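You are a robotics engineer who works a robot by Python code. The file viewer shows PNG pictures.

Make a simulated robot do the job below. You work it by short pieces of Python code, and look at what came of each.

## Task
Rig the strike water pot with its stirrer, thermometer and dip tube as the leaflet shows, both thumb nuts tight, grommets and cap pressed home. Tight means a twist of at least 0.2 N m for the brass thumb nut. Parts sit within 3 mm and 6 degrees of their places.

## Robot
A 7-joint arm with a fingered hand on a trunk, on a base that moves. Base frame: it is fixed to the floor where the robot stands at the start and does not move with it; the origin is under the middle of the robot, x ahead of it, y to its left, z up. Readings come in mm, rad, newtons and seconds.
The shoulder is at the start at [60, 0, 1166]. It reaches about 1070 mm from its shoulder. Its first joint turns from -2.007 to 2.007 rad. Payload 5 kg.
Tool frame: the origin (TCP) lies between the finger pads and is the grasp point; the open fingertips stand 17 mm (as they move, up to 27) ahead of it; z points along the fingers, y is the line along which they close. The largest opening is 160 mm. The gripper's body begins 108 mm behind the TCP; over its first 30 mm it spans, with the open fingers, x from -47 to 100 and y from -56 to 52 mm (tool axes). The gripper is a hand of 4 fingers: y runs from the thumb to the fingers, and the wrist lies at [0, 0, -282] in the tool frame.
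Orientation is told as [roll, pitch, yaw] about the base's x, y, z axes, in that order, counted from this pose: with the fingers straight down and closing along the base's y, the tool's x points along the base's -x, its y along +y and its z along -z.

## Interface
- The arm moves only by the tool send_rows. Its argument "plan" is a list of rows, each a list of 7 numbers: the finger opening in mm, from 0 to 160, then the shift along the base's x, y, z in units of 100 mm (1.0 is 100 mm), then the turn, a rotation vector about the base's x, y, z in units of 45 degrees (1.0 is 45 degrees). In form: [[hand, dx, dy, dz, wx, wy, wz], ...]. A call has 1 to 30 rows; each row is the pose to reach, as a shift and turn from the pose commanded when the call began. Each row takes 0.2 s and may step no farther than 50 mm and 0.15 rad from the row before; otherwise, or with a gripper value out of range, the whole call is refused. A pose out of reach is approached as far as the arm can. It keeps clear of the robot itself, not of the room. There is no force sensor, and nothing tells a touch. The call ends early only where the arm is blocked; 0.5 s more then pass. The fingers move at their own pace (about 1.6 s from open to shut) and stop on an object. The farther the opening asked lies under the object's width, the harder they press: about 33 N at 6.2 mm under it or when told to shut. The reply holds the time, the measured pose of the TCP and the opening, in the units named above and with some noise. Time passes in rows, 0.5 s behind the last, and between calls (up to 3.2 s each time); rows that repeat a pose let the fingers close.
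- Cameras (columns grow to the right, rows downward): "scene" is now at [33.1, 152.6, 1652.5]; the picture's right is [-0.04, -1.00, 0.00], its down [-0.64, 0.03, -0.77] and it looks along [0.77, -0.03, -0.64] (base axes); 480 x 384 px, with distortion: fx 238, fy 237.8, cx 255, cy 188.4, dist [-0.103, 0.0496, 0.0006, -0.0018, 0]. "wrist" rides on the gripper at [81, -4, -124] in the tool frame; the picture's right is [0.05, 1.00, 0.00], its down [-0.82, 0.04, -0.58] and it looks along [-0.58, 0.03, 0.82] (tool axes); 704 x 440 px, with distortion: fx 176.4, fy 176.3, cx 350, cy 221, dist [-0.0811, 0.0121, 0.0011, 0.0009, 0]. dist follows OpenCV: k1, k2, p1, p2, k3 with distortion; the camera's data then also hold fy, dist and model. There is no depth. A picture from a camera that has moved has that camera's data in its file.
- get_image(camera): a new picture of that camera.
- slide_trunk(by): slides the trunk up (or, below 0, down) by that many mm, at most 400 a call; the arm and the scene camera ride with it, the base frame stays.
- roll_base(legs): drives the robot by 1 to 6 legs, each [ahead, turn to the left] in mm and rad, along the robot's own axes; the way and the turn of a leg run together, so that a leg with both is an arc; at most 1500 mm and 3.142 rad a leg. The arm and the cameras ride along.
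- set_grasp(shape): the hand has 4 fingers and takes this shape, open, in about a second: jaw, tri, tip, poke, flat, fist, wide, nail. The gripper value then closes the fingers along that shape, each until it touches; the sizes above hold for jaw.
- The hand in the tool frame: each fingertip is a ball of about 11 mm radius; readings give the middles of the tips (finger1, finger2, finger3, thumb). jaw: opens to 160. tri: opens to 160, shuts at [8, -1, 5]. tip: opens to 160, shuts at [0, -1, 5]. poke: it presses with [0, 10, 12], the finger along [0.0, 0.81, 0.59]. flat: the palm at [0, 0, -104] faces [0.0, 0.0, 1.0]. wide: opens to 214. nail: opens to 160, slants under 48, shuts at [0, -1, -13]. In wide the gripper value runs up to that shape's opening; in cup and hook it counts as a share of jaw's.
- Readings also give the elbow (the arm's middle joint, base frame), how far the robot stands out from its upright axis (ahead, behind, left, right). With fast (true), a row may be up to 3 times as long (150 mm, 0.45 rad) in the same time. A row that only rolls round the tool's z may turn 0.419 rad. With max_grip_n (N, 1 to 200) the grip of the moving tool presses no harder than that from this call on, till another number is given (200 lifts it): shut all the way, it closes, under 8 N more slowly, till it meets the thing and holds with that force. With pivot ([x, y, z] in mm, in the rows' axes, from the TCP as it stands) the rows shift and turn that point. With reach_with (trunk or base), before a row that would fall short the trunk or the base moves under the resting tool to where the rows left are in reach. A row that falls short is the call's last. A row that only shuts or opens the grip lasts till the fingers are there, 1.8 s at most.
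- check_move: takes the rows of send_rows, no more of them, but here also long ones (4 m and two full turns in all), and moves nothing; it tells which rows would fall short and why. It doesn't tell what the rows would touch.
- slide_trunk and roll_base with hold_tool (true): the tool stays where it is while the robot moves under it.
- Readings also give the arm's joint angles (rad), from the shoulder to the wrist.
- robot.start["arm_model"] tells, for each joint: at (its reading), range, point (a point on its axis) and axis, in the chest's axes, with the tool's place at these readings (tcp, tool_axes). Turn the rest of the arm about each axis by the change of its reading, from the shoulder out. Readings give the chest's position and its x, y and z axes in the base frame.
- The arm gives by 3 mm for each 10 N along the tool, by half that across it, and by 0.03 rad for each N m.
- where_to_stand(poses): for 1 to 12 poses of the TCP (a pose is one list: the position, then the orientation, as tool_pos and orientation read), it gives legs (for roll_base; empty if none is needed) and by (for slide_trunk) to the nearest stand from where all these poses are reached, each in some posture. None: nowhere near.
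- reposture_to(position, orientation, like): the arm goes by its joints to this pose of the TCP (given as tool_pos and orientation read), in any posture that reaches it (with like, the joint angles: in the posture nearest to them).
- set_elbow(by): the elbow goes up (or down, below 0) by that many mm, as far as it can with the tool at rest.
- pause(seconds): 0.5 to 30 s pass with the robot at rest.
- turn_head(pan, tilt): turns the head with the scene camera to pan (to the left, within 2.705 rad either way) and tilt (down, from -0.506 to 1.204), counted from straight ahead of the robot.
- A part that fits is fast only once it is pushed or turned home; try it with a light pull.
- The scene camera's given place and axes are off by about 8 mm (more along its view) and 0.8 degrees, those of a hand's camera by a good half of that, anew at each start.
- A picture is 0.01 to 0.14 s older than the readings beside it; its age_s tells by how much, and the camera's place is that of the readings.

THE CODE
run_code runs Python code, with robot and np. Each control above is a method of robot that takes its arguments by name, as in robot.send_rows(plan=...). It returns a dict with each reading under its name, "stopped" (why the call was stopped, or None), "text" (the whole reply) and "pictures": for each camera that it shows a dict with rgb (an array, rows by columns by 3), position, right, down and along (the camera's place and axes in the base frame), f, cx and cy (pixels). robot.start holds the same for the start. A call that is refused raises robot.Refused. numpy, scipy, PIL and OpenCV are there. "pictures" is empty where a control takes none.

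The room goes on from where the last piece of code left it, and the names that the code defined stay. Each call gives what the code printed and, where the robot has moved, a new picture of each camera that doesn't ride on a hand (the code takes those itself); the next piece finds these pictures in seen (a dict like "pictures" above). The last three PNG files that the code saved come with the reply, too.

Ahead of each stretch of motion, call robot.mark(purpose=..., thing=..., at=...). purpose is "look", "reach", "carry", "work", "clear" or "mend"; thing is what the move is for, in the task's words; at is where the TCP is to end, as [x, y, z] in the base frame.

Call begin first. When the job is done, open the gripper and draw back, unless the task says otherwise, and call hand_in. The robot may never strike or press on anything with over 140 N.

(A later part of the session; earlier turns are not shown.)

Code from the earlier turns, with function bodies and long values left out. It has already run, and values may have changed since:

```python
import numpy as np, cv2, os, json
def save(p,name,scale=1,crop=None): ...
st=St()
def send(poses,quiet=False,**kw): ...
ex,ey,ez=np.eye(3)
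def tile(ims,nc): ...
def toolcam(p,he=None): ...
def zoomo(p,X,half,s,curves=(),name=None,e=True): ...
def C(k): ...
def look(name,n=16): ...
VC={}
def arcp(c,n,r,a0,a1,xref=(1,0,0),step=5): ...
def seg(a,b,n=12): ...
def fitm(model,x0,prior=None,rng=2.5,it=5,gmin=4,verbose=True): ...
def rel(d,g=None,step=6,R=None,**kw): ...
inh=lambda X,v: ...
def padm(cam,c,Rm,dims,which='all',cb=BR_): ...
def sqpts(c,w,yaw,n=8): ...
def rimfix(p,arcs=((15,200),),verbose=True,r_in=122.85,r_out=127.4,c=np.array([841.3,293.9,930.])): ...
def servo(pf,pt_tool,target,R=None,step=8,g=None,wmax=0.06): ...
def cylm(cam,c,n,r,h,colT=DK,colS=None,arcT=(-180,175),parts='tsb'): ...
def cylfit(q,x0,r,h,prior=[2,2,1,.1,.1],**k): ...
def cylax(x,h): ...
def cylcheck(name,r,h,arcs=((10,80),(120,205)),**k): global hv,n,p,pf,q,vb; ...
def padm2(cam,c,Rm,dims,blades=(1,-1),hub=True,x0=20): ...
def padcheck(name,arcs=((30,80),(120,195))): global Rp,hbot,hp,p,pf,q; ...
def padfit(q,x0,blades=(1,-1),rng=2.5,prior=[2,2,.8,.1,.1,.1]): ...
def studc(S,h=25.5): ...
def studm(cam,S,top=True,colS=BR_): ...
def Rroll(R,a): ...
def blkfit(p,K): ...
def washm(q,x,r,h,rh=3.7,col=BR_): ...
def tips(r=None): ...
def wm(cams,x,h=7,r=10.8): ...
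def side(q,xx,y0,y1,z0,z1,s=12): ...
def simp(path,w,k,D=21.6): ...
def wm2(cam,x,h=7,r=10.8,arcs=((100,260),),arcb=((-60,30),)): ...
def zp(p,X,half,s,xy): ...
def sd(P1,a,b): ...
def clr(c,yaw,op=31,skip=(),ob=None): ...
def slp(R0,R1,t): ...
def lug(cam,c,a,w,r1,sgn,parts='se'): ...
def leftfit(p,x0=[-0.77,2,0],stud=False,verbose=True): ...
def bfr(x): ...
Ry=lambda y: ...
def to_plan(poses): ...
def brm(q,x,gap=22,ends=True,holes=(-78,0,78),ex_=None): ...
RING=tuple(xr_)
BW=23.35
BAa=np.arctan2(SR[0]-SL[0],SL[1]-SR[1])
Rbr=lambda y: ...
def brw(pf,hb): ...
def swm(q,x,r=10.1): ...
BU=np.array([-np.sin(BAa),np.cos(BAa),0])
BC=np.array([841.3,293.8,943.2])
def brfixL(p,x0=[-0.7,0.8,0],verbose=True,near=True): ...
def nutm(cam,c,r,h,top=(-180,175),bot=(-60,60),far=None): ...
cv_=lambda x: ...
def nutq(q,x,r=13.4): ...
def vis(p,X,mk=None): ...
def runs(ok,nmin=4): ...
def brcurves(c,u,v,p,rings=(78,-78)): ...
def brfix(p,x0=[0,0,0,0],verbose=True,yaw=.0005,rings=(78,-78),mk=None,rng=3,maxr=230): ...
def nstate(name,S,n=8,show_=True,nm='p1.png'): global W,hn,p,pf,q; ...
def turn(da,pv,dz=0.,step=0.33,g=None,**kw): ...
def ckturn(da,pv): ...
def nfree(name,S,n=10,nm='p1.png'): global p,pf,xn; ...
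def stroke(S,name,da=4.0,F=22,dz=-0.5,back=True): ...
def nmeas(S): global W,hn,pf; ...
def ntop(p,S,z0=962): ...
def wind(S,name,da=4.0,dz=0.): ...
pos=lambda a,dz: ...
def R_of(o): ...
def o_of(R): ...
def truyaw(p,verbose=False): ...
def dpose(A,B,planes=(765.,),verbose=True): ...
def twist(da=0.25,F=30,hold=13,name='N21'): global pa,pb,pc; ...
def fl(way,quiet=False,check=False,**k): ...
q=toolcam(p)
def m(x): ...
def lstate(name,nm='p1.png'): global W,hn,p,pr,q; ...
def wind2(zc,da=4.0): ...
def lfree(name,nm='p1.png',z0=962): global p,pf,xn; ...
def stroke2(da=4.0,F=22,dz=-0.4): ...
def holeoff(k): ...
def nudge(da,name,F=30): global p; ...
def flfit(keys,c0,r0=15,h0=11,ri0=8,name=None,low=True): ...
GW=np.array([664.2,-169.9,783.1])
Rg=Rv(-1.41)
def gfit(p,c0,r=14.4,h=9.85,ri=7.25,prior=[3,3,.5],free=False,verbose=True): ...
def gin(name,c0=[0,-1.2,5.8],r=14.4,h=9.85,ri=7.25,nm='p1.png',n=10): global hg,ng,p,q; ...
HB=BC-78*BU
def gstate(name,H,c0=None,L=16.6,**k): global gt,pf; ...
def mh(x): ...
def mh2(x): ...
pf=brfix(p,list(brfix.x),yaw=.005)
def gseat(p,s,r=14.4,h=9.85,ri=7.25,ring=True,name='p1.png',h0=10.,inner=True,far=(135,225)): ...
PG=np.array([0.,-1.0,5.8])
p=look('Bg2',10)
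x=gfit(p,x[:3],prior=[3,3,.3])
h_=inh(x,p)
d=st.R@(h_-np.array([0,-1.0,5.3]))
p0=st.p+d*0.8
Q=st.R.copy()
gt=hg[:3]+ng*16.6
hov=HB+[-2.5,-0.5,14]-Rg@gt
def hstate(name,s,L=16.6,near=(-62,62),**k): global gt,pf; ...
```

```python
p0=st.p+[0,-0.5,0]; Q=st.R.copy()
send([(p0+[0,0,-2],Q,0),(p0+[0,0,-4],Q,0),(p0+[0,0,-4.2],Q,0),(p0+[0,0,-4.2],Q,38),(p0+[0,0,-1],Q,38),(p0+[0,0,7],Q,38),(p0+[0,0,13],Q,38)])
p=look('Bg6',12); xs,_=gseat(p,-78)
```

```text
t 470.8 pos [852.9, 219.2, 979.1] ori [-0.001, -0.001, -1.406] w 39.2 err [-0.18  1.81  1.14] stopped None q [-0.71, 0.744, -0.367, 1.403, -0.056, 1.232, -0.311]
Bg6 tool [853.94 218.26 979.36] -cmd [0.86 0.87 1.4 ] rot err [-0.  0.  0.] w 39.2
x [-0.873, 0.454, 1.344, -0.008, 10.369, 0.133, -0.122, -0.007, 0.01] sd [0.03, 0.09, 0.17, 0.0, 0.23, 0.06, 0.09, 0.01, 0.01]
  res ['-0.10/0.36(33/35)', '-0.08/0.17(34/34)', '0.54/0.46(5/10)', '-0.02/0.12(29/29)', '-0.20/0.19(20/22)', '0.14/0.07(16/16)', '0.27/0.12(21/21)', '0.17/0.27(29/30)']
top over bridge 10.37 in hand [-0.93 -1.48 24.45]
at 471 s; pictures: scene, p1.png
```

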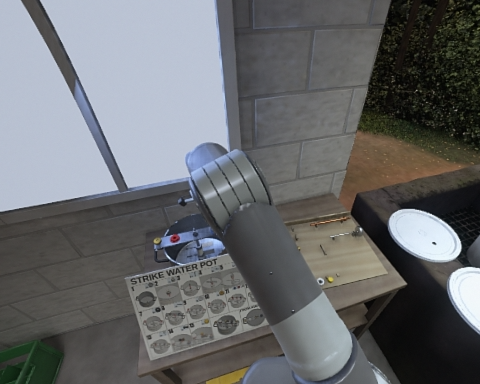

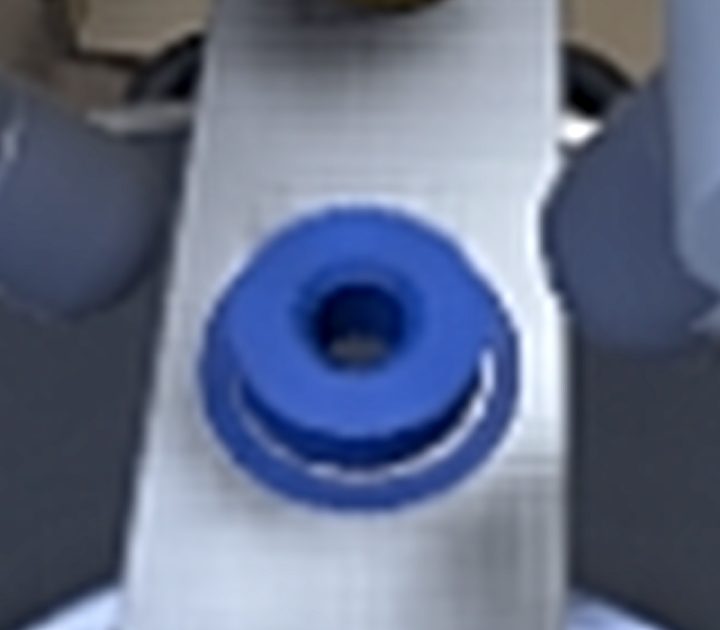

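```python
robot.mark(purpose='work',thing='blue grommet, press it home',at=[854,217,970])
p0=st.p+st.R@np.array([-0.8,-0.6,0]); Q=st.R.copy(); pr0=p0.copy()
send([(p0,Q,3)]*3+[(p0+[0,0,-d],Q,3) for d in(3,7,11,15,18,20,20)],max_grip_n=30); print(st.last['fingertips'])
p0=st.p.copy()
send([(p0+[0,0,5],Q,3),(p0+[0,0,13],Q,42),(pr0,Q,42)])
p=look('Bg7',12); b=gseat(p,-78)[1]; a=gseat(VC['Bg6'],-78)[1];  save(tile([a,b],2),'p1.png')
```

```text
t 473.3 pos [850.9, 217.1, 968.6] ori [-0.003, -0.001, -1.406] w 2.9 err [-1.72  0.6  10.64] stopped None q [-0.703, 0.759, -0.36, 1.408, -0.045, 1.211, -0.309]
[[30.5, 117.0, -7.8], [0.0, 5.7, 4.4], [-30.2, 114.8, -6.9], [0.5, -12.2, 2.9]]
t 474.5 pos [852.6, 218.3, 980.0] ori [-0.001, -0.001, -1.406] w 41.3 err [-0.02  1.8   2.04] stopped None q [-0.723, 0.745, -0.387, 1.407, -0.042, 1.234, -0.325]
Bg7 tool [853.36 217.36 979.53] -cmd [0.74 0.86 1.57] rot err [-0.  0.  0.] w 41.3
x [-1.019, 0.756, 1.427, -0.007, 9.186, 0.031, -0.161, -0.014, 0.006] sd [0.03, 0.09, 0.18, 0.0, 0.24, 0.06, 0.09, 0.01, 0.01]
  res ['-0.09/0.36(31/34)', '-0.03/0.17(32/34)', '-0.14/0.50(3/10)', '-0.05/0.14(29/29)', '-0.15/0.21(20/22)', '0.15/0.12(16/16)', '0.30/0.12(21/21)', '0.14/0.31(30/30)']
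top over bridge 9.19 in hand [ 0.16 -0.83 25.71]
x [-0.873, 0.454, 1.344, -0.008, 10.369, 0.133, -0.122, -0.007, 0.01] sd [0.03, 0.09, 0.17, 0.0, 0.23, 0.06, 0.09, 0.01, 0.01]
  res ['-0.10/0.36(33/35)', '-0.08/0.17(34/34)', '0.54/0.46(5/10)', '-0.02/0.12(29/29)', '-0.20/0.19(20/22)', '0.14/0.07(16/16)', '0.27/0.12(21/21)', '0.17/0.27(29/30)']
top over bridge 10.37 in hand [-0.93 -1.48 24.45]
at 475 s; pictures: scene, p1.png
```

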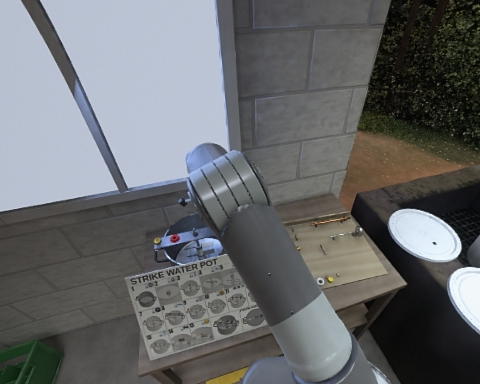

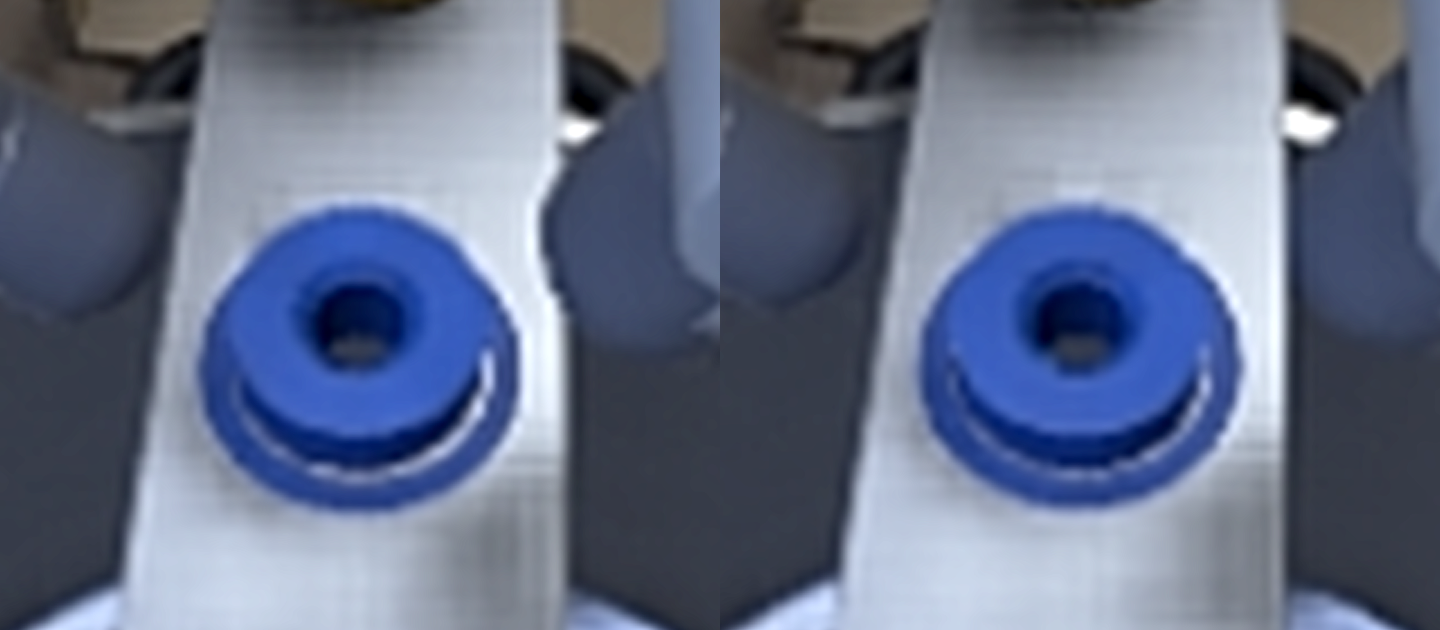

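```python
def bfix2(p,verbose=False):
    def frame(x):
        a=BAa+x[3]; return BC+x[:3],np.array([-np.sin(a),np.cos(a),0]),np.array([np.cos(a),np.sin(a),0])
    def cur(x):
        c,u,v=frame(x); o=[]
        for sg in(1,-1):
            o+=[(seg(c+u*a0+v*BW*sg,c+u*a1+v*BW*sg,int((a1-a0)/4)),c,1) for a0,a1 in((-125,-100),(-100,100),(100,122))]
        for s_ in(78,-78):
            cc=c+u*s_; xr=p['position']-cc; o+=[(arcp(cc,ez,RING[1],-70,70,xr,6),cc,1)]
        return o
    x0=np.array([-1,1,0.8,-0.007])
    sel=[runs(vis(p,X)&(np.linalg.norm(X-p['tp'],axis=1)<170)) for X,_,k_ in cur(x0)]
    m=lambda x:[(p,X[q_],None,c) for (X,c,k_),ss in zip(cur(x),sel) for q_ in ss]
    x=fitm(m,x0,[2,2,.5,.001],rng=3,it=7,verbose=verbose); bfix2.x=x
    o=dict(p); o['position']=p['position']-x[:3]; o['tp']=p['tp']-x[:3]; return o
ims=[]
for k in('Bg4','Bg7','R4','R10'):
    pf=bfix2(VC[k]); print(k,bfix2.x)
    ims.append(zoomo(pf,BC+[0,0,12],(26,26),14,curves=[arcp(BC,ez,11.1,0,360,ex,10),(arcp(BC+[0,0,33.1],ez,3.5,0,360,ex,20),(255,0,0)),(arcp(BC+[0,0,24.5],ez,6.7,55,325,ex,90),(255,255,0))]))
save(tile(ims,2),'p1.png')
```

```text
Bg4 [-1.06  0.62 -0.3  -0.01]
Bg7 [-0.94  0.29  0.47 -0.01]
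R4 [-0.7   1.    0.21 -0.01]
R10 [-0.99  0.86  0.52 -0.01]
at 475 s; pictures: p1.png
```

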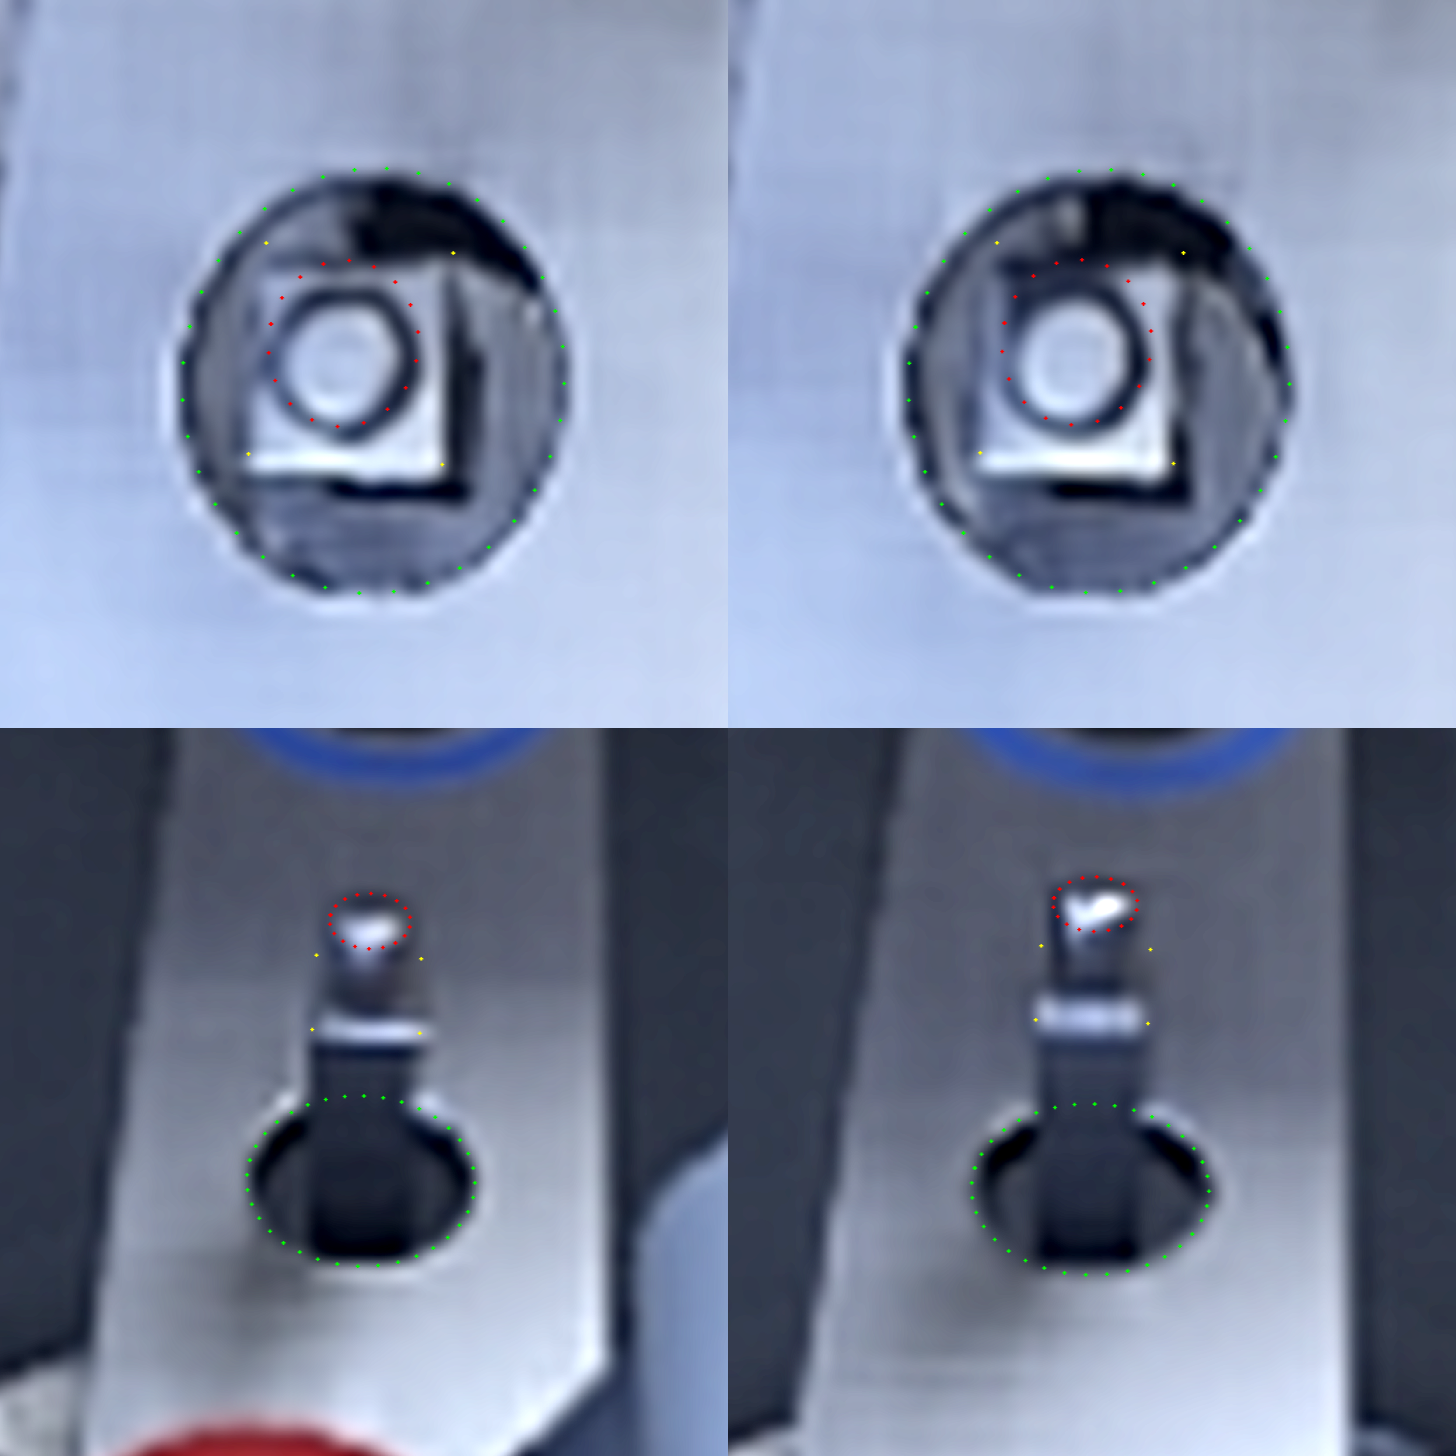

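```python
robot.mark(purpose='reach',thing='white flanged bush',at=[665,-170,789])
hov=GW-Rg@PG+[-1.5,-0.5,24]
fl([(st.p+[0,-14,22],Rg,42),([835,90,1002],Rg,42),([790,-70,935],Rg,42),(hov+[16,4,40],Rg,42),(hov,Rg,42)],vmax=48,check=True)
p=look('W1',12); x=gfit(p,GW,r=14.56); print(inh(x,p)); zoomo(p,x,(90,70),5,curves=fitm.X,name='p1.png')
```

```text
t 477.6 pos [663.5, -168.5, 815.1] ori [-0.001, -0.001, -1.406] w 42.0 err [-0.19  1.74  2.2 ] stopped None q [0.012, 0.661, -0.279, 2.155, 0.354, 0.443, -1.045]
W1 tool [ 664.47 -168.55  815.71] -cmd [0.78 1.69 2.81] rot err [-0.  0.  0.] w 42.0
x [664.333, -170.304, 783.907] sd [0.06, 0.15, 0.31]
  res ['-0.10/0.14(60/60)', '0.17/0.63(29/30)', '0.15/0.15(20/24)']
[-1.68 -0.36 31.8 ]
at 478 s; pictures: scene, p1.png
```

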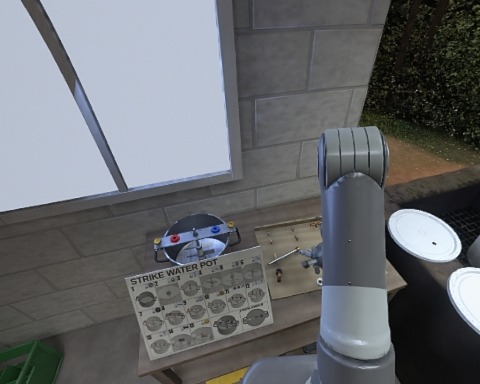

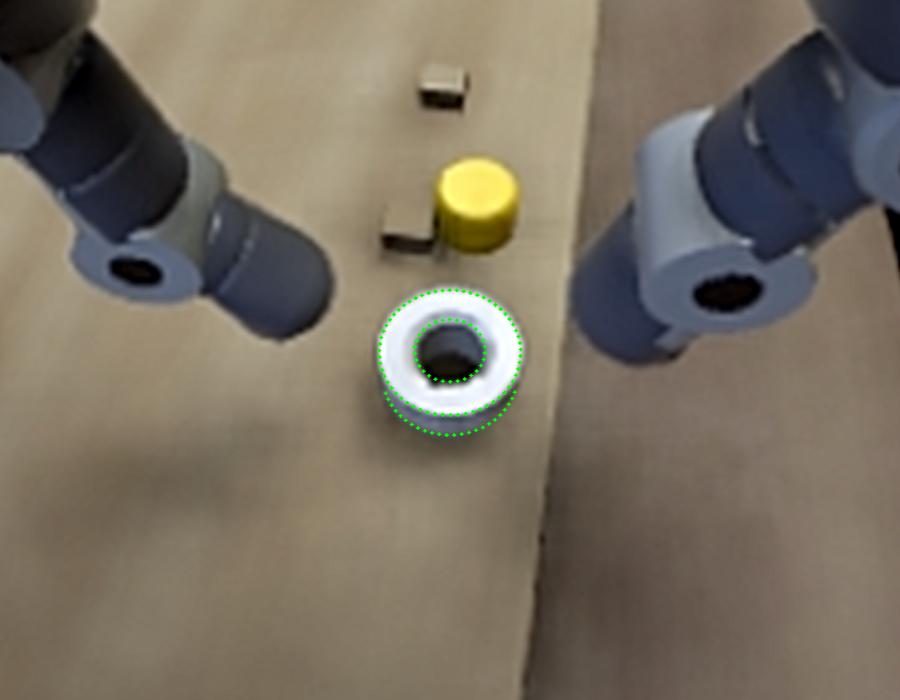

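```python
def wfit(p,c0,prior=[3,3,.3],r=14.56,h=9.85,verbose=True):
    def m(x):
        c=x[:3]; xr=p['position']-c
        return [(p,arcp(c,ez,r,-180,174,xr,6),None,c),(p,arcp(c-ez*h,ez,r,-70,70,xr,6),None,c)]
    return fitm(m,list(c0),prior,rng=3,it=7,verbose=verbose)
x=wfit(p,[664.3,-170.2,783.3])
servo(p,np.array([0,-1.0,5.0]),x[:3],step=10)
p=look('W2',10); x=wfit(p,x); h_=inh(x,p); print(h_)
d=st.R@(h_-np.array([0,-1.0,4.3]))
assert np.linalg.norm(d)<3.5
robot.mark(purpose='carry',thing='white flanged bush, over the shaft into the centre hole',at=[841,294,963])
p0=st.p+d*0.8; Q=st.R.copy()
send([(p0,Q,0)]*5+[(p0+[0,0,d_],Q,0) for d_ in(3,9,18,27)],max_grip_n=12)
def win(name,c0=[0,-1.,4.3],r=14.56,h=9.85,nm='p1.png',n=10,inner=True):
    global p,q,hg,ng
    p=look(name,n); q=toolcam(p)
    def m(x):
        c=x[:3]; n=np.array([x[3],x[4],1.]); n/=np.linalg.norm(n)
        o=[(q,arcp(c,n,r,125,235,ex,5),None,c),(q,arcp(c,n,r,-60,60,ex,5),None,c),(q,arcp(c+n*h,n,r,-55,55,ex,5),None,c)]
        if inner: o+=[(q,arcp(c+n*2,n,7.26,70,290,ex,12),None,c)]
        return o
    hg=fitm(m,list(c0)+[0,0],[2,2,.7,.1,.05],rng=3,it=7); ng=np.array([hg[3],hg[4],1.]); ng/=np.linalg.norm(ng)
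    zoomo(q,np.array([0,-1,10.]),(45,35),10,curves=fitm.X,name=nm); print(st.last['fingertips'])
win('W3')
```

```text
x [664.38, -170.43, 783.923] sd [0.06, 0.12, 0.24]
  res ['-0.11/0.11(60/60)', '0.04/0.14(20/24)']
t 478.6 pos [665.0, -170.7, 787.8] ori [-0.003, -0.001, -1.406] w 42.0 err [0.4  1.25 1.69] stopped None q [0.058, 0.728, -0.232, 2.133, 0.391, 0.384, -1.056]
W2 tool [ 665.54 -171.01  787.33] -cmd [0.94 0.94 1.22] rot err [-0.  0.  0.] w 42.0
x [664.73, -169.608, 784.156] sd [0.05, 0.11, 0.2]
  res ['-0.01/0.13(60/60)', '-0.07/0.19(24/24)']
[ 1.52 -0.56  3.18]
t 480.8 pos [664.5, -169.4, 815.0] ori [-0.001, -0.001, -1.406] w 26.0 err [-0.25  1.29  0.99] stopped None q [0.017, 0.66, -0.276, 2.15, 0.34, 0.449, -1.038]
W3 tool [ 665.86 -169.82  816.26] -cmd [1.11 0.88 2.25] rot err [-0.  0.  0.] w 26.0
x [0.216, -0.577, 3.888, 0.014, -0.008] sd [0.19, 0.05, 0.33, 0.01, 0.01]
  res ['-0.01/0.20(23/23)', '-0.03/0.13(25/25)', '0.07/0.16(23/23)', '-0.02/0.09(19/19)']
[[29.7, 98.2, 2.7], [0.0, 22.2, 6.0], [-29.8, 103.4, 0.5], [0.1, -24.1, 4.7]]
at 481 s; pictures: scene, p1.png
```

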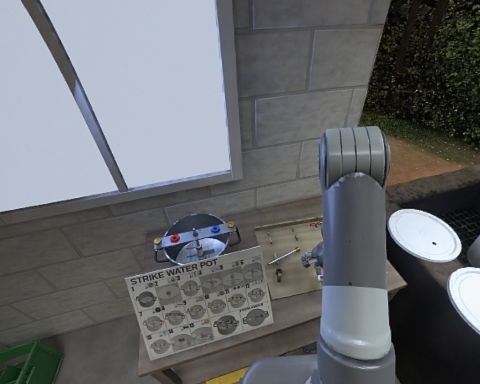

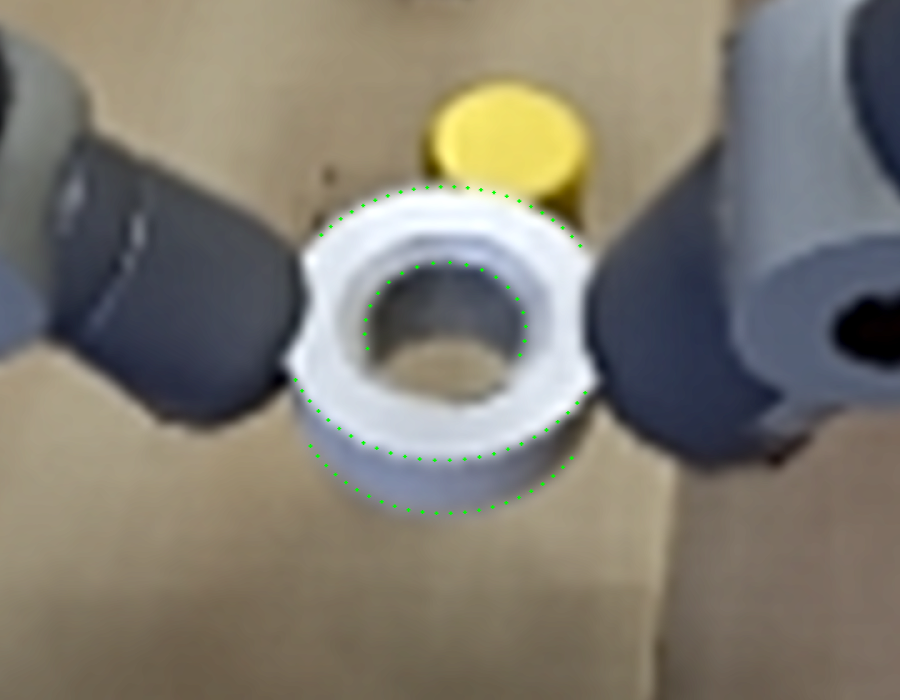

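```python
gt=hg[:3]+ng*16.6
hov=BC+[-2,-0.3,33.1+8]-Rg@gt
fl([(st.p+[35,10,65],Rg,None),([800,-50,965],Rg,None),([842,110,1018],Rg,None),(hov+[0,-30,12],Rg,None),(hov,Rg,None)],vmax=48,check=True)
def wstate(name,L=16.6,inner=True):
    global pf,gt
    win(name,hg[:3],nm='p2.png',inner=inner); gt=hg[:3]+ng*L; pf=bfix2(p,True)
    print('tip-axis',pf['tp']+pf['tR']@gt-BC,'axis',pf['tR']@ng)
    zoomo(pf,BC+[0,0,20],(110,100),4,curves=[arcp(BC,ez,11.1,0,360,ex,10)],name='p1.png')
wstate('W4')
```

```text
t 484.3 pos [841.7, 293.2, 1006.0] ori [-0.001, -0.003, -1.406] w 25.5 err [1.62 0.03 1.21] stopped None q [-0.808, 0.766, -0.365, 1.286, -0.105, 1.346, -0.218]
W4 tool [ 841.98  293.31 1006.84] -cmd [1.9  0.14 2.05] rot err [-0.  0.  0.] w 25.5
x [0.124, -0.401, 4.012, 0.006, -0.008] sd [0.2, 0.05, 0.35, 0.01, 0.01]
  res ['0.02/0.28(22/23)', '-0.01/0.12(25/25)', '0.02/0.22(20/23)', '0.00/0.18(19/19)']
[[29.8, 94.2, 5.7], [0.0, 22.2, 6.0], [-30.8, 94.6, 4.3], [0.1, -24.1, 4.7]]
x [-0.397, -0.355, 2.014, -0.009] sd [0.04, 0.06, 0.24, 0.0]
  res ['-0.41/0.20(6/6)', '-0.31/0.17(8/8)', '0.05/0.27(26/27)', '-0.19/0.15(5/5)', '-0.15/0.32(6/6)', '-0.10/0.01(8/8)', '-0.16/0.28(27/27)', '-0.21/0.23(5/5)', '0.04/0.16(24/24)']
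tip-axis [ 0.48 -0.07 41.01] axis [-0.01  0.   -1.  ]
at 484 s; pictures: scene, p2.png, p1.png
```

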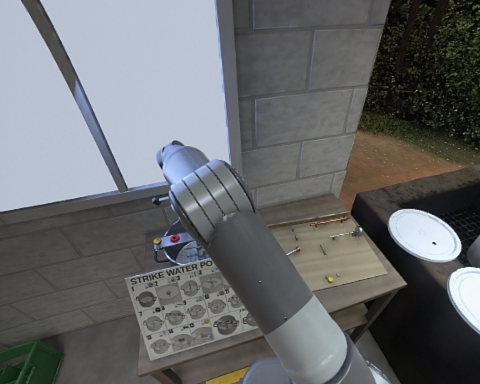

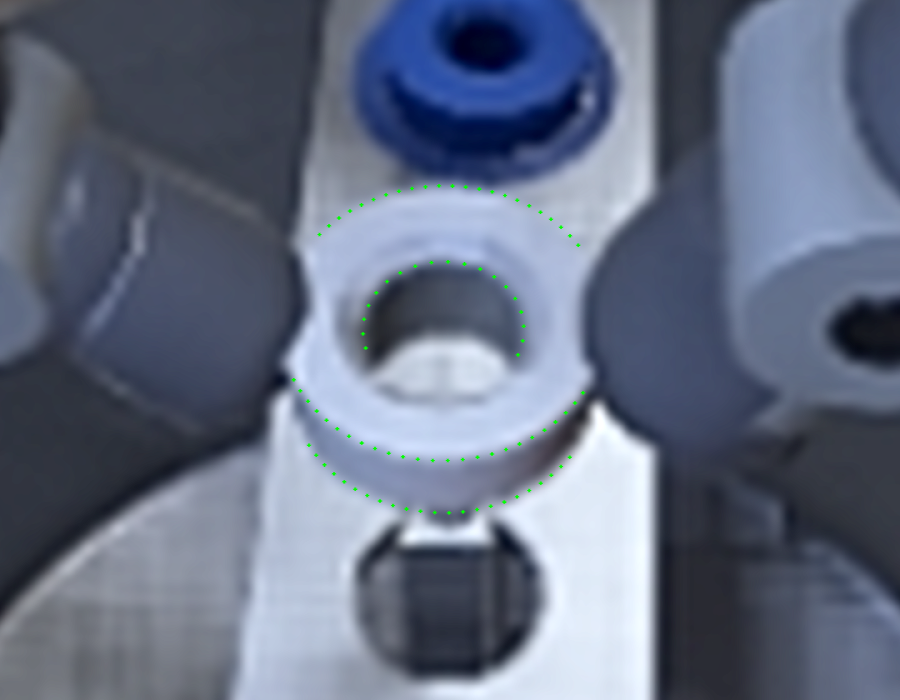

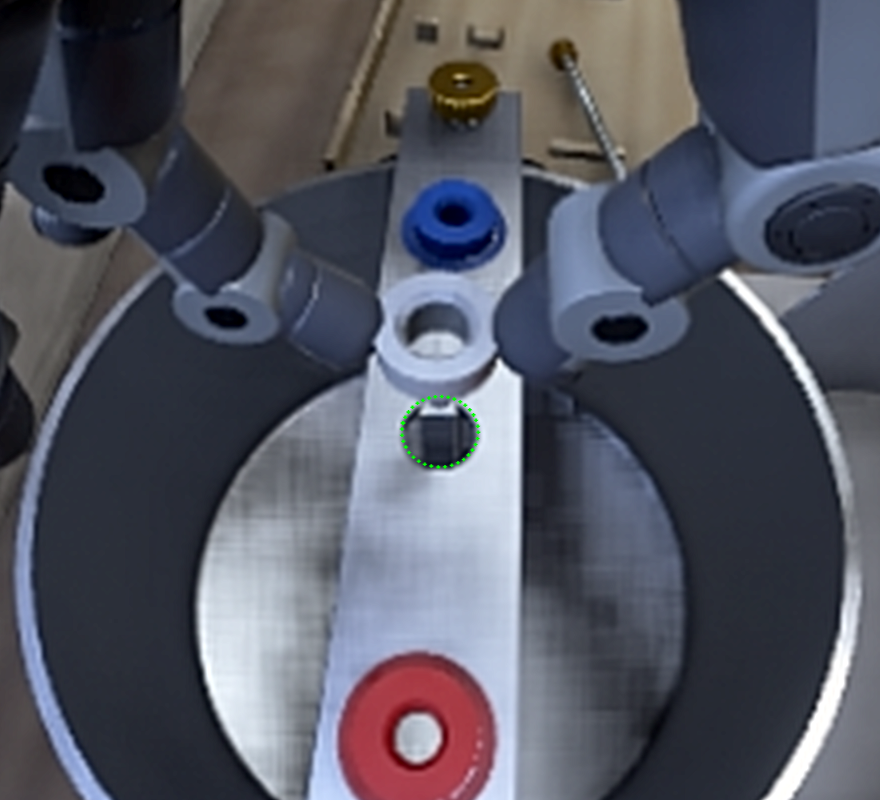

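```python
def bfix3(p,verbose=False,hole=True,gro=(78,-78),rad=175):
    def frame(x):
        a=BAa+x[3]; return BC+x[:3],np.array([-np.sin(a),np.cos(a),0]),np.array([np.cos(a),np.sin(a),0])
    def cur(x):
        c,u,v=frame(x); o=[]
        for sg in(1,-1):
            o+=[(seg(c+u*a0+v*BW*sg,c+u*a1+v*BW*sg,int((a1-a0)/4)),c,1) for a0,a1 in((-125,-100),(-55,55),(100,122))]
        for s_ in gro:
            cc=c+u*s_; xr=p['position']-cc; ov=np.linalg.norm(xr[:2])<35
            o+=[(arcp(cc,ez,RING[1],*((-180,174) if ov else (-70,70)),xr0[s_],6),cc,1)]
            if ov: o+=[(arcp(cc+ez*7.5,ez,5.2,-180,165,xr0[s_],15),cc+ez*7.5,1)] if False else []
        if hole: o+=[(arcp(c,ez,11.1,-60,60,p['position']-c,8),c,0)]
        return o
    xr0={s_:p['position']-(BC+BU*s_) for s_ in gro}
    x0=np.array([-1,.7,0.6,-0.007])
    sel=[runs(vis(p,X)&(np.linalg.norm(X-p['tp'],axis=1)<rad)) if k_ else [slice(None)] for X,_,k_ in cur(x0)]
    m=lambda x:[(p,X[q_],None,c) for (X,c,k_),ss in zip(cur(x),sel) for q_ in ss]
    x=fitm(m,x0,[2,2,.4,.001],rng=3,it=7,verbose=verbose); bfix3.x=x
    o=dict(p); o['position']=p['position']-x[:3]; o['tp']=p['tp']-x[:3]; return o
pf=bfix3(p,True); e=pf['tp']+pf['tR']@gt-BC; print(e)
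rel([-e[0],-e[1]+0.2,-(e[2]-27.0)],step=6)
def wstate(name,L=16.6,inner=True,hole=True):
    global pf,gt,e
    win(name,hg[:3],nm='p2.png',inner=inner); gt=hg[:3]+ng*L; pf=bfix3(p,True,hole=hole); e=pf['tp']+pf['tR']@gt-BC
    print('tip-axis',e,'axis',pf['tR']@ng)
wstate('W5')
```

```text
x [-0.411, -0.114, 0.657, -0.009] sd [0.05, 0.04, 0.18, 0.0]
  res ['-0.44/0.26(6/6)', '0.02/0.32(15/15)', '-0.37/0.14(5/5)', '-0.20/0.41(6/6)', '-0.42/0.11(16/16)', '-0.35/0.25(5/5)', '0.03/0.12(60/60)', '-0.18/0.20(16/16)']
[ 0.49 -0.31 42.37]
t 485.3 pos [838.2, 295.2, 989.4] ori [-0.003, -0.003, -1.406] w 25.5 err [-1.39  1.52 -0.01] stopped None q [-0.806, 0.78, -0.358, 1.304, -0.087, 1.307, -0.208]
W5 tool [839.98 294.75 990.29] -cmd [0.4  1.08 0.88] rot err [-0.  0.  0.] w 25.5
x [0.42, -0.446, 3.585, 0.018, -0.009] sd [0.2, 0.05, 0.35, 0.01, 0.01]
  res ['-0.02/0.22(22/23)', '-0.01/0.11(25/25)', '-0.03/0.25(22/23)', '-0.03/0.15(19/19)']
[[29.8, 94.2, 5.7], [0.0, 22.2, 6.0], [-30.8, 94.6, 4.3], [0.1, -24.1, 4.7]]
x [-1.067, 0.346, 0.626, -0.008] sd [0.04, 0.04, 0.11, 0.0]
  res ['-0.32/0.25(6/6)', '0.18/0.25(13/13)', '-0.52/0.15(5/5)', '-0.21/0.14(6/6)', '-0.24/0.05(13/13)', '-0.49/0.08(5/5)', '0.05/0.13(60/60)', '-0.05/0.13(24/24)', '-0.13/0.37(16/16)']
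tip-axis [-1.01  1.17 26.29] axis [-0.01  0.01 -1.  ]
at 485 s; pictures: scene, p2.png
```

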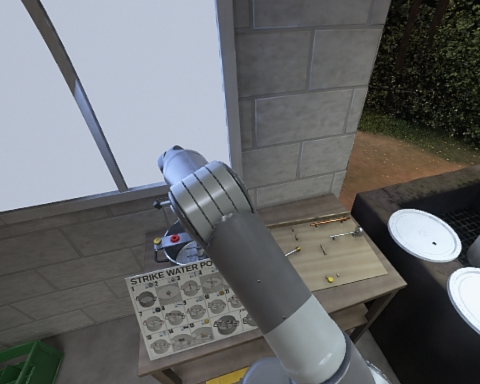

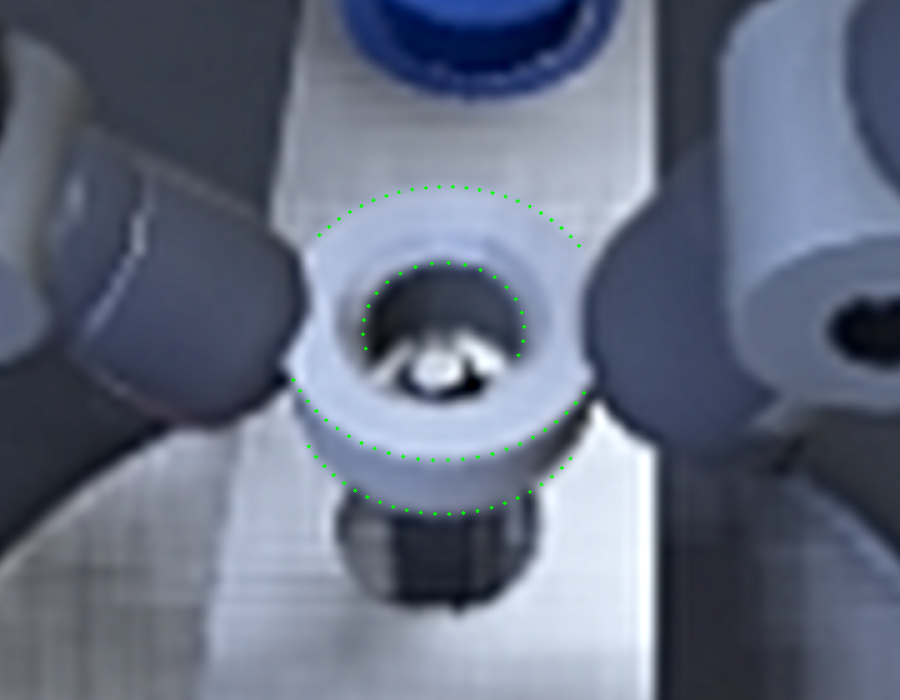

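```python
p0=st.p+[0.9,-0.6,0]; Q=st.R.copy()
send([(p0+[0,0,-0.7],Q,0),(p0+[0,0,-3],Q,0),(p0+[0,0,-6],Q,0)]); wstate('W6')
```

```text
t 486.3 pos [841.8, 294.6, 985.2] ori [-0.001, -0.001, -1.406] w 25.5 err [1.31 1.52 1.79] stopped None q [-0.803, 0.789, -0.354, 1.307, -0.08, 1.293, -0.206]
W6 tool [841.91 294.18 984.43] -cmd [1.42 1.11 1.01] rot err [-0.  0.  0.] w 25.5
x [0.468, -0.443, 3.522, 0.017, -0.011] sd [0.2, 0.05, 0.35, 0.01, 0.01]
  res ['0.03/0.28(22/23)', '-0.02/0.11(25/25)', '-0.04/0.24(22/23)', '-0.02/0.14(19/19)']
[[29.8, 94.2, 5.7], [0.0, 22.2, 6.0], [-30.8, 94.6, 4.3], [0.1, -24.1, 4.7]]
x [-0.221, 0.488, 0.561, -0.008] sd [0.04, 0.04, 0.11, 0.0]
  res ['-0.45/0.48(6/6)', '0.22/0.28(13/13)', '-0.50/0.16(5/5)', '-0.14/0.10(6/6)', '-0.13/0.11(13/13)', '-0.51/0.19(5/5)', '0.03/0.13(60/60)', '0.01/0.12(24/24)', '-0.18/0.28(16/16)']
tip-axis [ 0.04  0.5  20.55] axis [-0.02  0.01 -1.  ]
at 486 s; pictures: scene, p2.png
```

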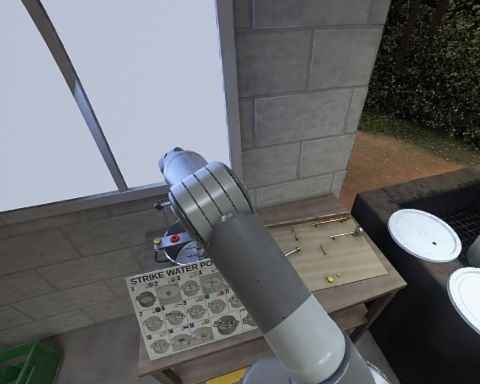

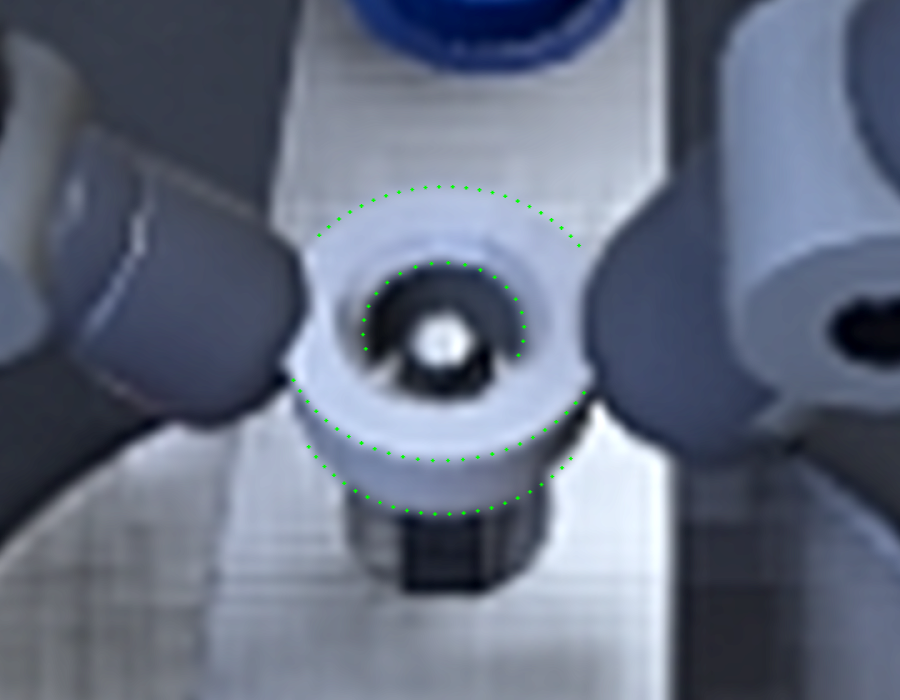

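```python
rel([0,-0.3,-20],step=6); wstate('W7',hole=False,inner=False)
```

```text
t 487.4 pos [840.0, 294.3, 965.5] ori [-0.001, -0.003, -1.406] w 25.5 err [-0.49  1.52  2.09] stopped None q [-0.799, 0.81, -0.346, 1.318, -0.063, 1.251, -0.195]
W7 tool [841.17 294.2  965.28] -cmd [0.69 1.43 1.87] rot err [-0.  0.  0.] w 25.5
x [1.083, -1.176, 3.813, 0.118, -0.122] sd [0.23, 0.07, 0.42, 0.01, 0.01]
  res ['0.00/0.41(14/23)', '-0.02/0.15(25/25)', '0.03/0.38(21/23)']
[[29.8, 94.2, 5.7], [0.0, 22.2, 6.0], [-30.8, 94.6, 4.3], [0.1, -24.1, 4.7]]
x [-1.162, 0.757, 1.208, -0.008] sd [0.04, 0.03, 0.09, 0.0]
  res ['-0.36/0.46(6/6)', '0.06/0.16(5/5)', '0.00/0.28(11/11)', '-0.47/0.13(5/5)', '-0.51/0.19(6/6)', '-0.17/0.09(11/11)', '-0.31/0.11(5/5)', '0.06/0.10(60/60)', '-0.06/0.13(24/24)']
tip-axis [-2.62  2.04  0.69] axis [-0.14  0.09 -0.99]
at 487 s; pictures: scene, p2.png
```

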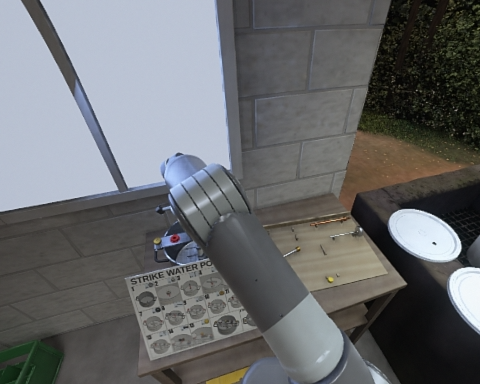

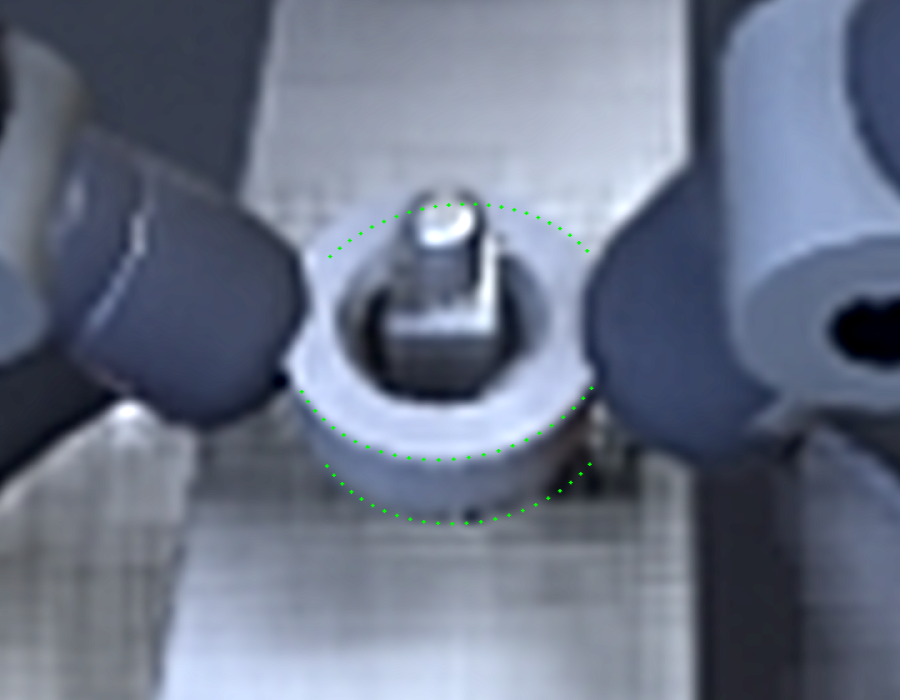

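```python
p0=st.p+[-0.2,0,0]; Q=st.R.copy()
send([(p0+[0,0,-2.3],Q,0),(p0+[0,0,-2.5],Q,0),(p0+[0,0,-2.5],Q,38),(p0+[0,0,0],Q,38),(p0+[0,0,7],Q,38),(p0+[0,0,13],Q,38)])
def wseat(p,name='p1.png'):
    pf=bfix3(p,False,hole=False); xr=pf['position']-BC
    def m(x):
        g=BC+[x[1],x[2],x[0]]
        return [(pf,arcp(g,ez,14.56,-65,65,xr,6),None,g),(pf,arcp(g-ez*9.85,ez,14.56,-60,60,xr,6),None,g)]
    x=fitm(m,[10,0,0],[3,.1,.1],rng=3,it=7); print('fix',bfix3.x,'in hand',inh(BC+[0,0,x[0]],pf))
    return x,zoomo(pf,BC+[0,0,12],(40,35),9,curves=fitm.X,name=name)
p=look('W8',12); x,_=wseat(p)
```

```text
t 489.7 pos [841.7, 292.5, 977.4] ori [-0.001, -0.001, -1.406] w 36.8 err [ 1.41 -0.28  0.99] stopped None q [-0.813, 0.799, -0.374, 1.312, -0.056, 1.279, -0.215]
W8 tool [842.53 292.6  977.17] -cmd [ 2.25 -0.18  0.75] rot err [-0.  0.  0.] w 36.8
x [9.992, -0.025, -0.005] sd [0.27, 0.06, 0.1]
  res ['-0.08/0.22(22/22)', '0.08/0.33(19/21)']
fix [-0.24  0.61  0.28 -0.01] in hand [ 2.06 -1.12 23.69]
at 490 s; pictures: scene, p1.png
```

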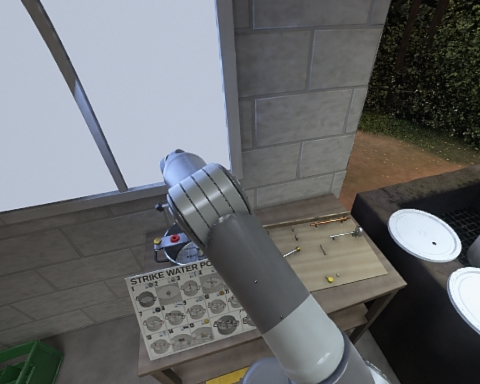

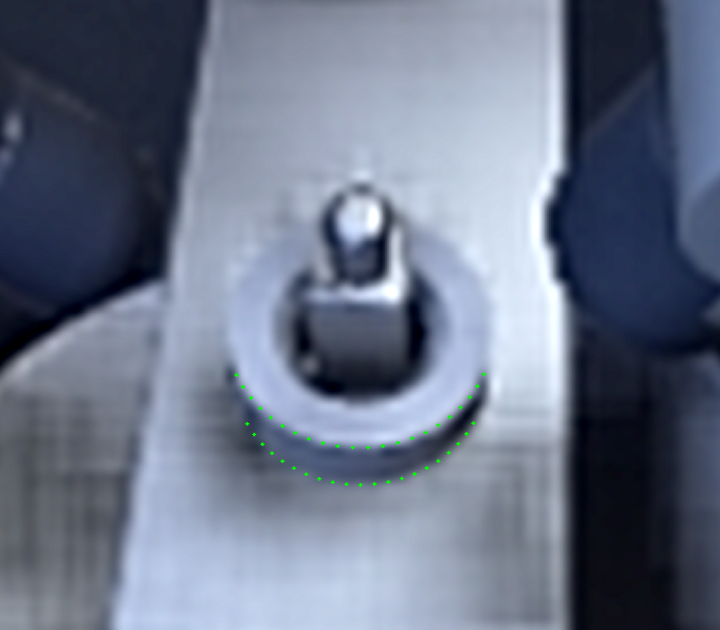

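```python
robot.mark(purpose='work',thing='white flanged bush, press it home',at=[841,294,969])
p0=st.p+st.R@np.array([1.6,-0.3,0]); Q=st.R.copy(); pr0=p0.copy()
send([(p0,Q,13)]*2+[(p0+[0,0,-d],Q,13) for d in(3,7,11,15,18,19,19)],max_grip_n=30); print(st.last['fingertips'])
p=look('W9',4); zoomo(toolcam(p),np.array([0,-1,15.]),(45,35),10,name='p2.png')
p0=st.p.copy()
send([(p0+[0,0,5],Q,13),(p0+[0,0,12],Q,40),(pr0,Q,40)])
p=look('W10',12); x,_=wseat(p)
```

```text
t 492.0 pos [840.9, 295.5, 968.3] ori [0.006, 0.002, -1.405] w 15.3 err [ 1.17  1.19 10.89] stopped None q [-0.813, 0.81, -0.367, 1.319, -0.044, 1.248, -0.204]
[[30.4, 102.8, 1.7], [-0.4, 10.5, 3.3], [-30.1, 95.0, 3.7], [-0.4, -17.8, 3.1]]
W9 tool [841.68 295.21 968.24] -cmd [ 1.94  0.9  10.83] rot err [ 0.   -0.01  0.01] w 15.3
t 493.1 pos [841.5, 296.0, 977.3] ori [-0.001, -0.002, -1.405] w 28.9 err [1.77 1.69 0.89] stopped None q [-0.813, 0.799, -0.368, 1.307, -0.063, 1.283, -0.209]
W10 tool [841.94 295.29 977.84] -cmd [2.21 0.98 1.43] rot err [-0.    0.    0.01] w 28.9
x [8.645, -0.188, -0.033] sd [0.27, 0.07, 0.1]
  res ['0.08/0.18(20/22)', '-0.10/0.36(20/21)']
fix [-0.58  0.38  0.23 -0.01] in hand [-0.85 -1.36 25.77]
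at 493 s; pictures: scene, p2.png, p1.png
```

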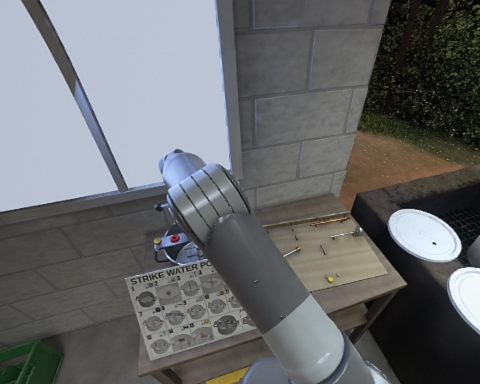

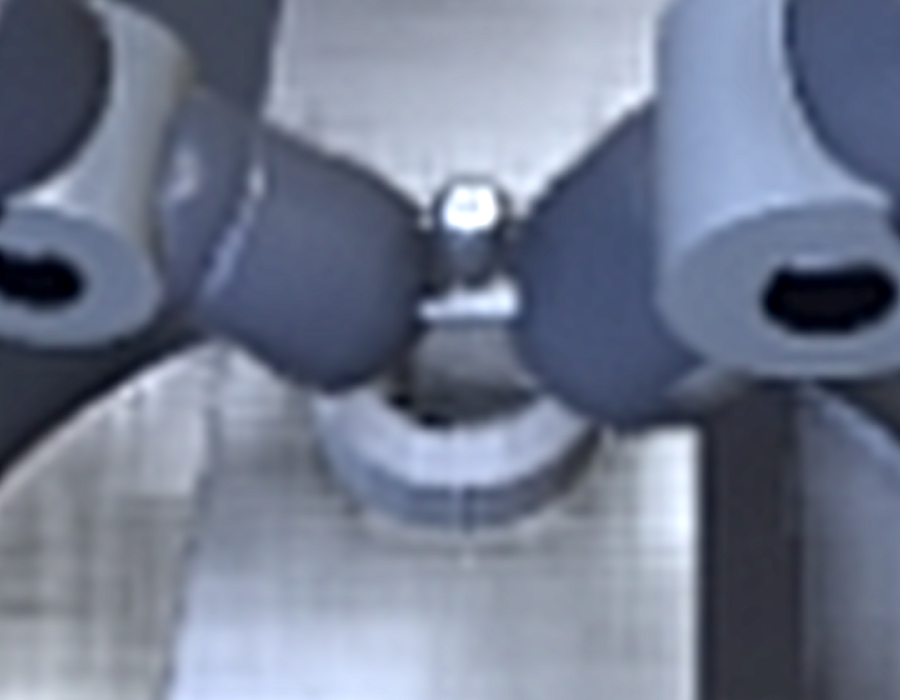

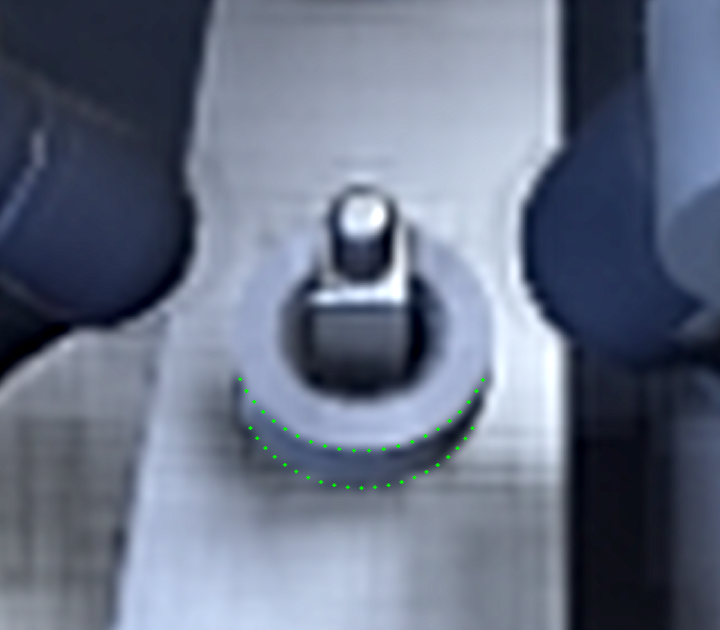

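```python
def gh(p,s):
    pf=bfix3(p,False,hole=False); x_=bfix3.x; a=BAa+x_[3]; cc=BC+s*np.array([-np.sin(a),np.cos(a),0]); xr=pf['position']-cc
    def m(x):
        g=cc+[x[1],x[2],x[0]]
        return [(pf,arcp(g,ez,14.4,-65,65,xr,6),None,g),(pf,arcp(g,ez,14.4,140,220,xr,6),None,g),(pf,arcp(g,ez,7.25,-180,168,xr,12),None,g)]
    x=fitm(m,[10,0,0],[3,.05,.05],rng=3,it=7,verbose=False); return np.round(x,2),np.round(x_,2)
for k,s in(('R8',78),('R10',78),('Bg6',-78),('Bg7',-78),('W5',-78),('W10',-78)): print(k,gh(VC[k],s))
```

```text
R8 (array([10.56, -0.04,  0.01]), array([-1.25,  0.42, -0.22, -0.01]))
R10 (array([10.08,  0.01,  0.02]), array([-0.94,  0.76,  0.33, -0.01]))
Bg6 (array([10.73,  0.08,  0.03]), array([-0.86, -0.09,  0.22, -0.01]))
Bg7 (array([9.64, 0.02, 0.01]), array([-0.98,  0.3 ,  0.32, -0.01]))
W5 (array([9.77, 0.01, 0.  ]), array([-1.07,  0.33,  0.67, -0.01]))
W10 (array([9.96, 0.03, 0.01]), array([-0.58,  0.38,  0.23, -0.01]))
at 493 s; pictures: none, as the robot has not moved
```

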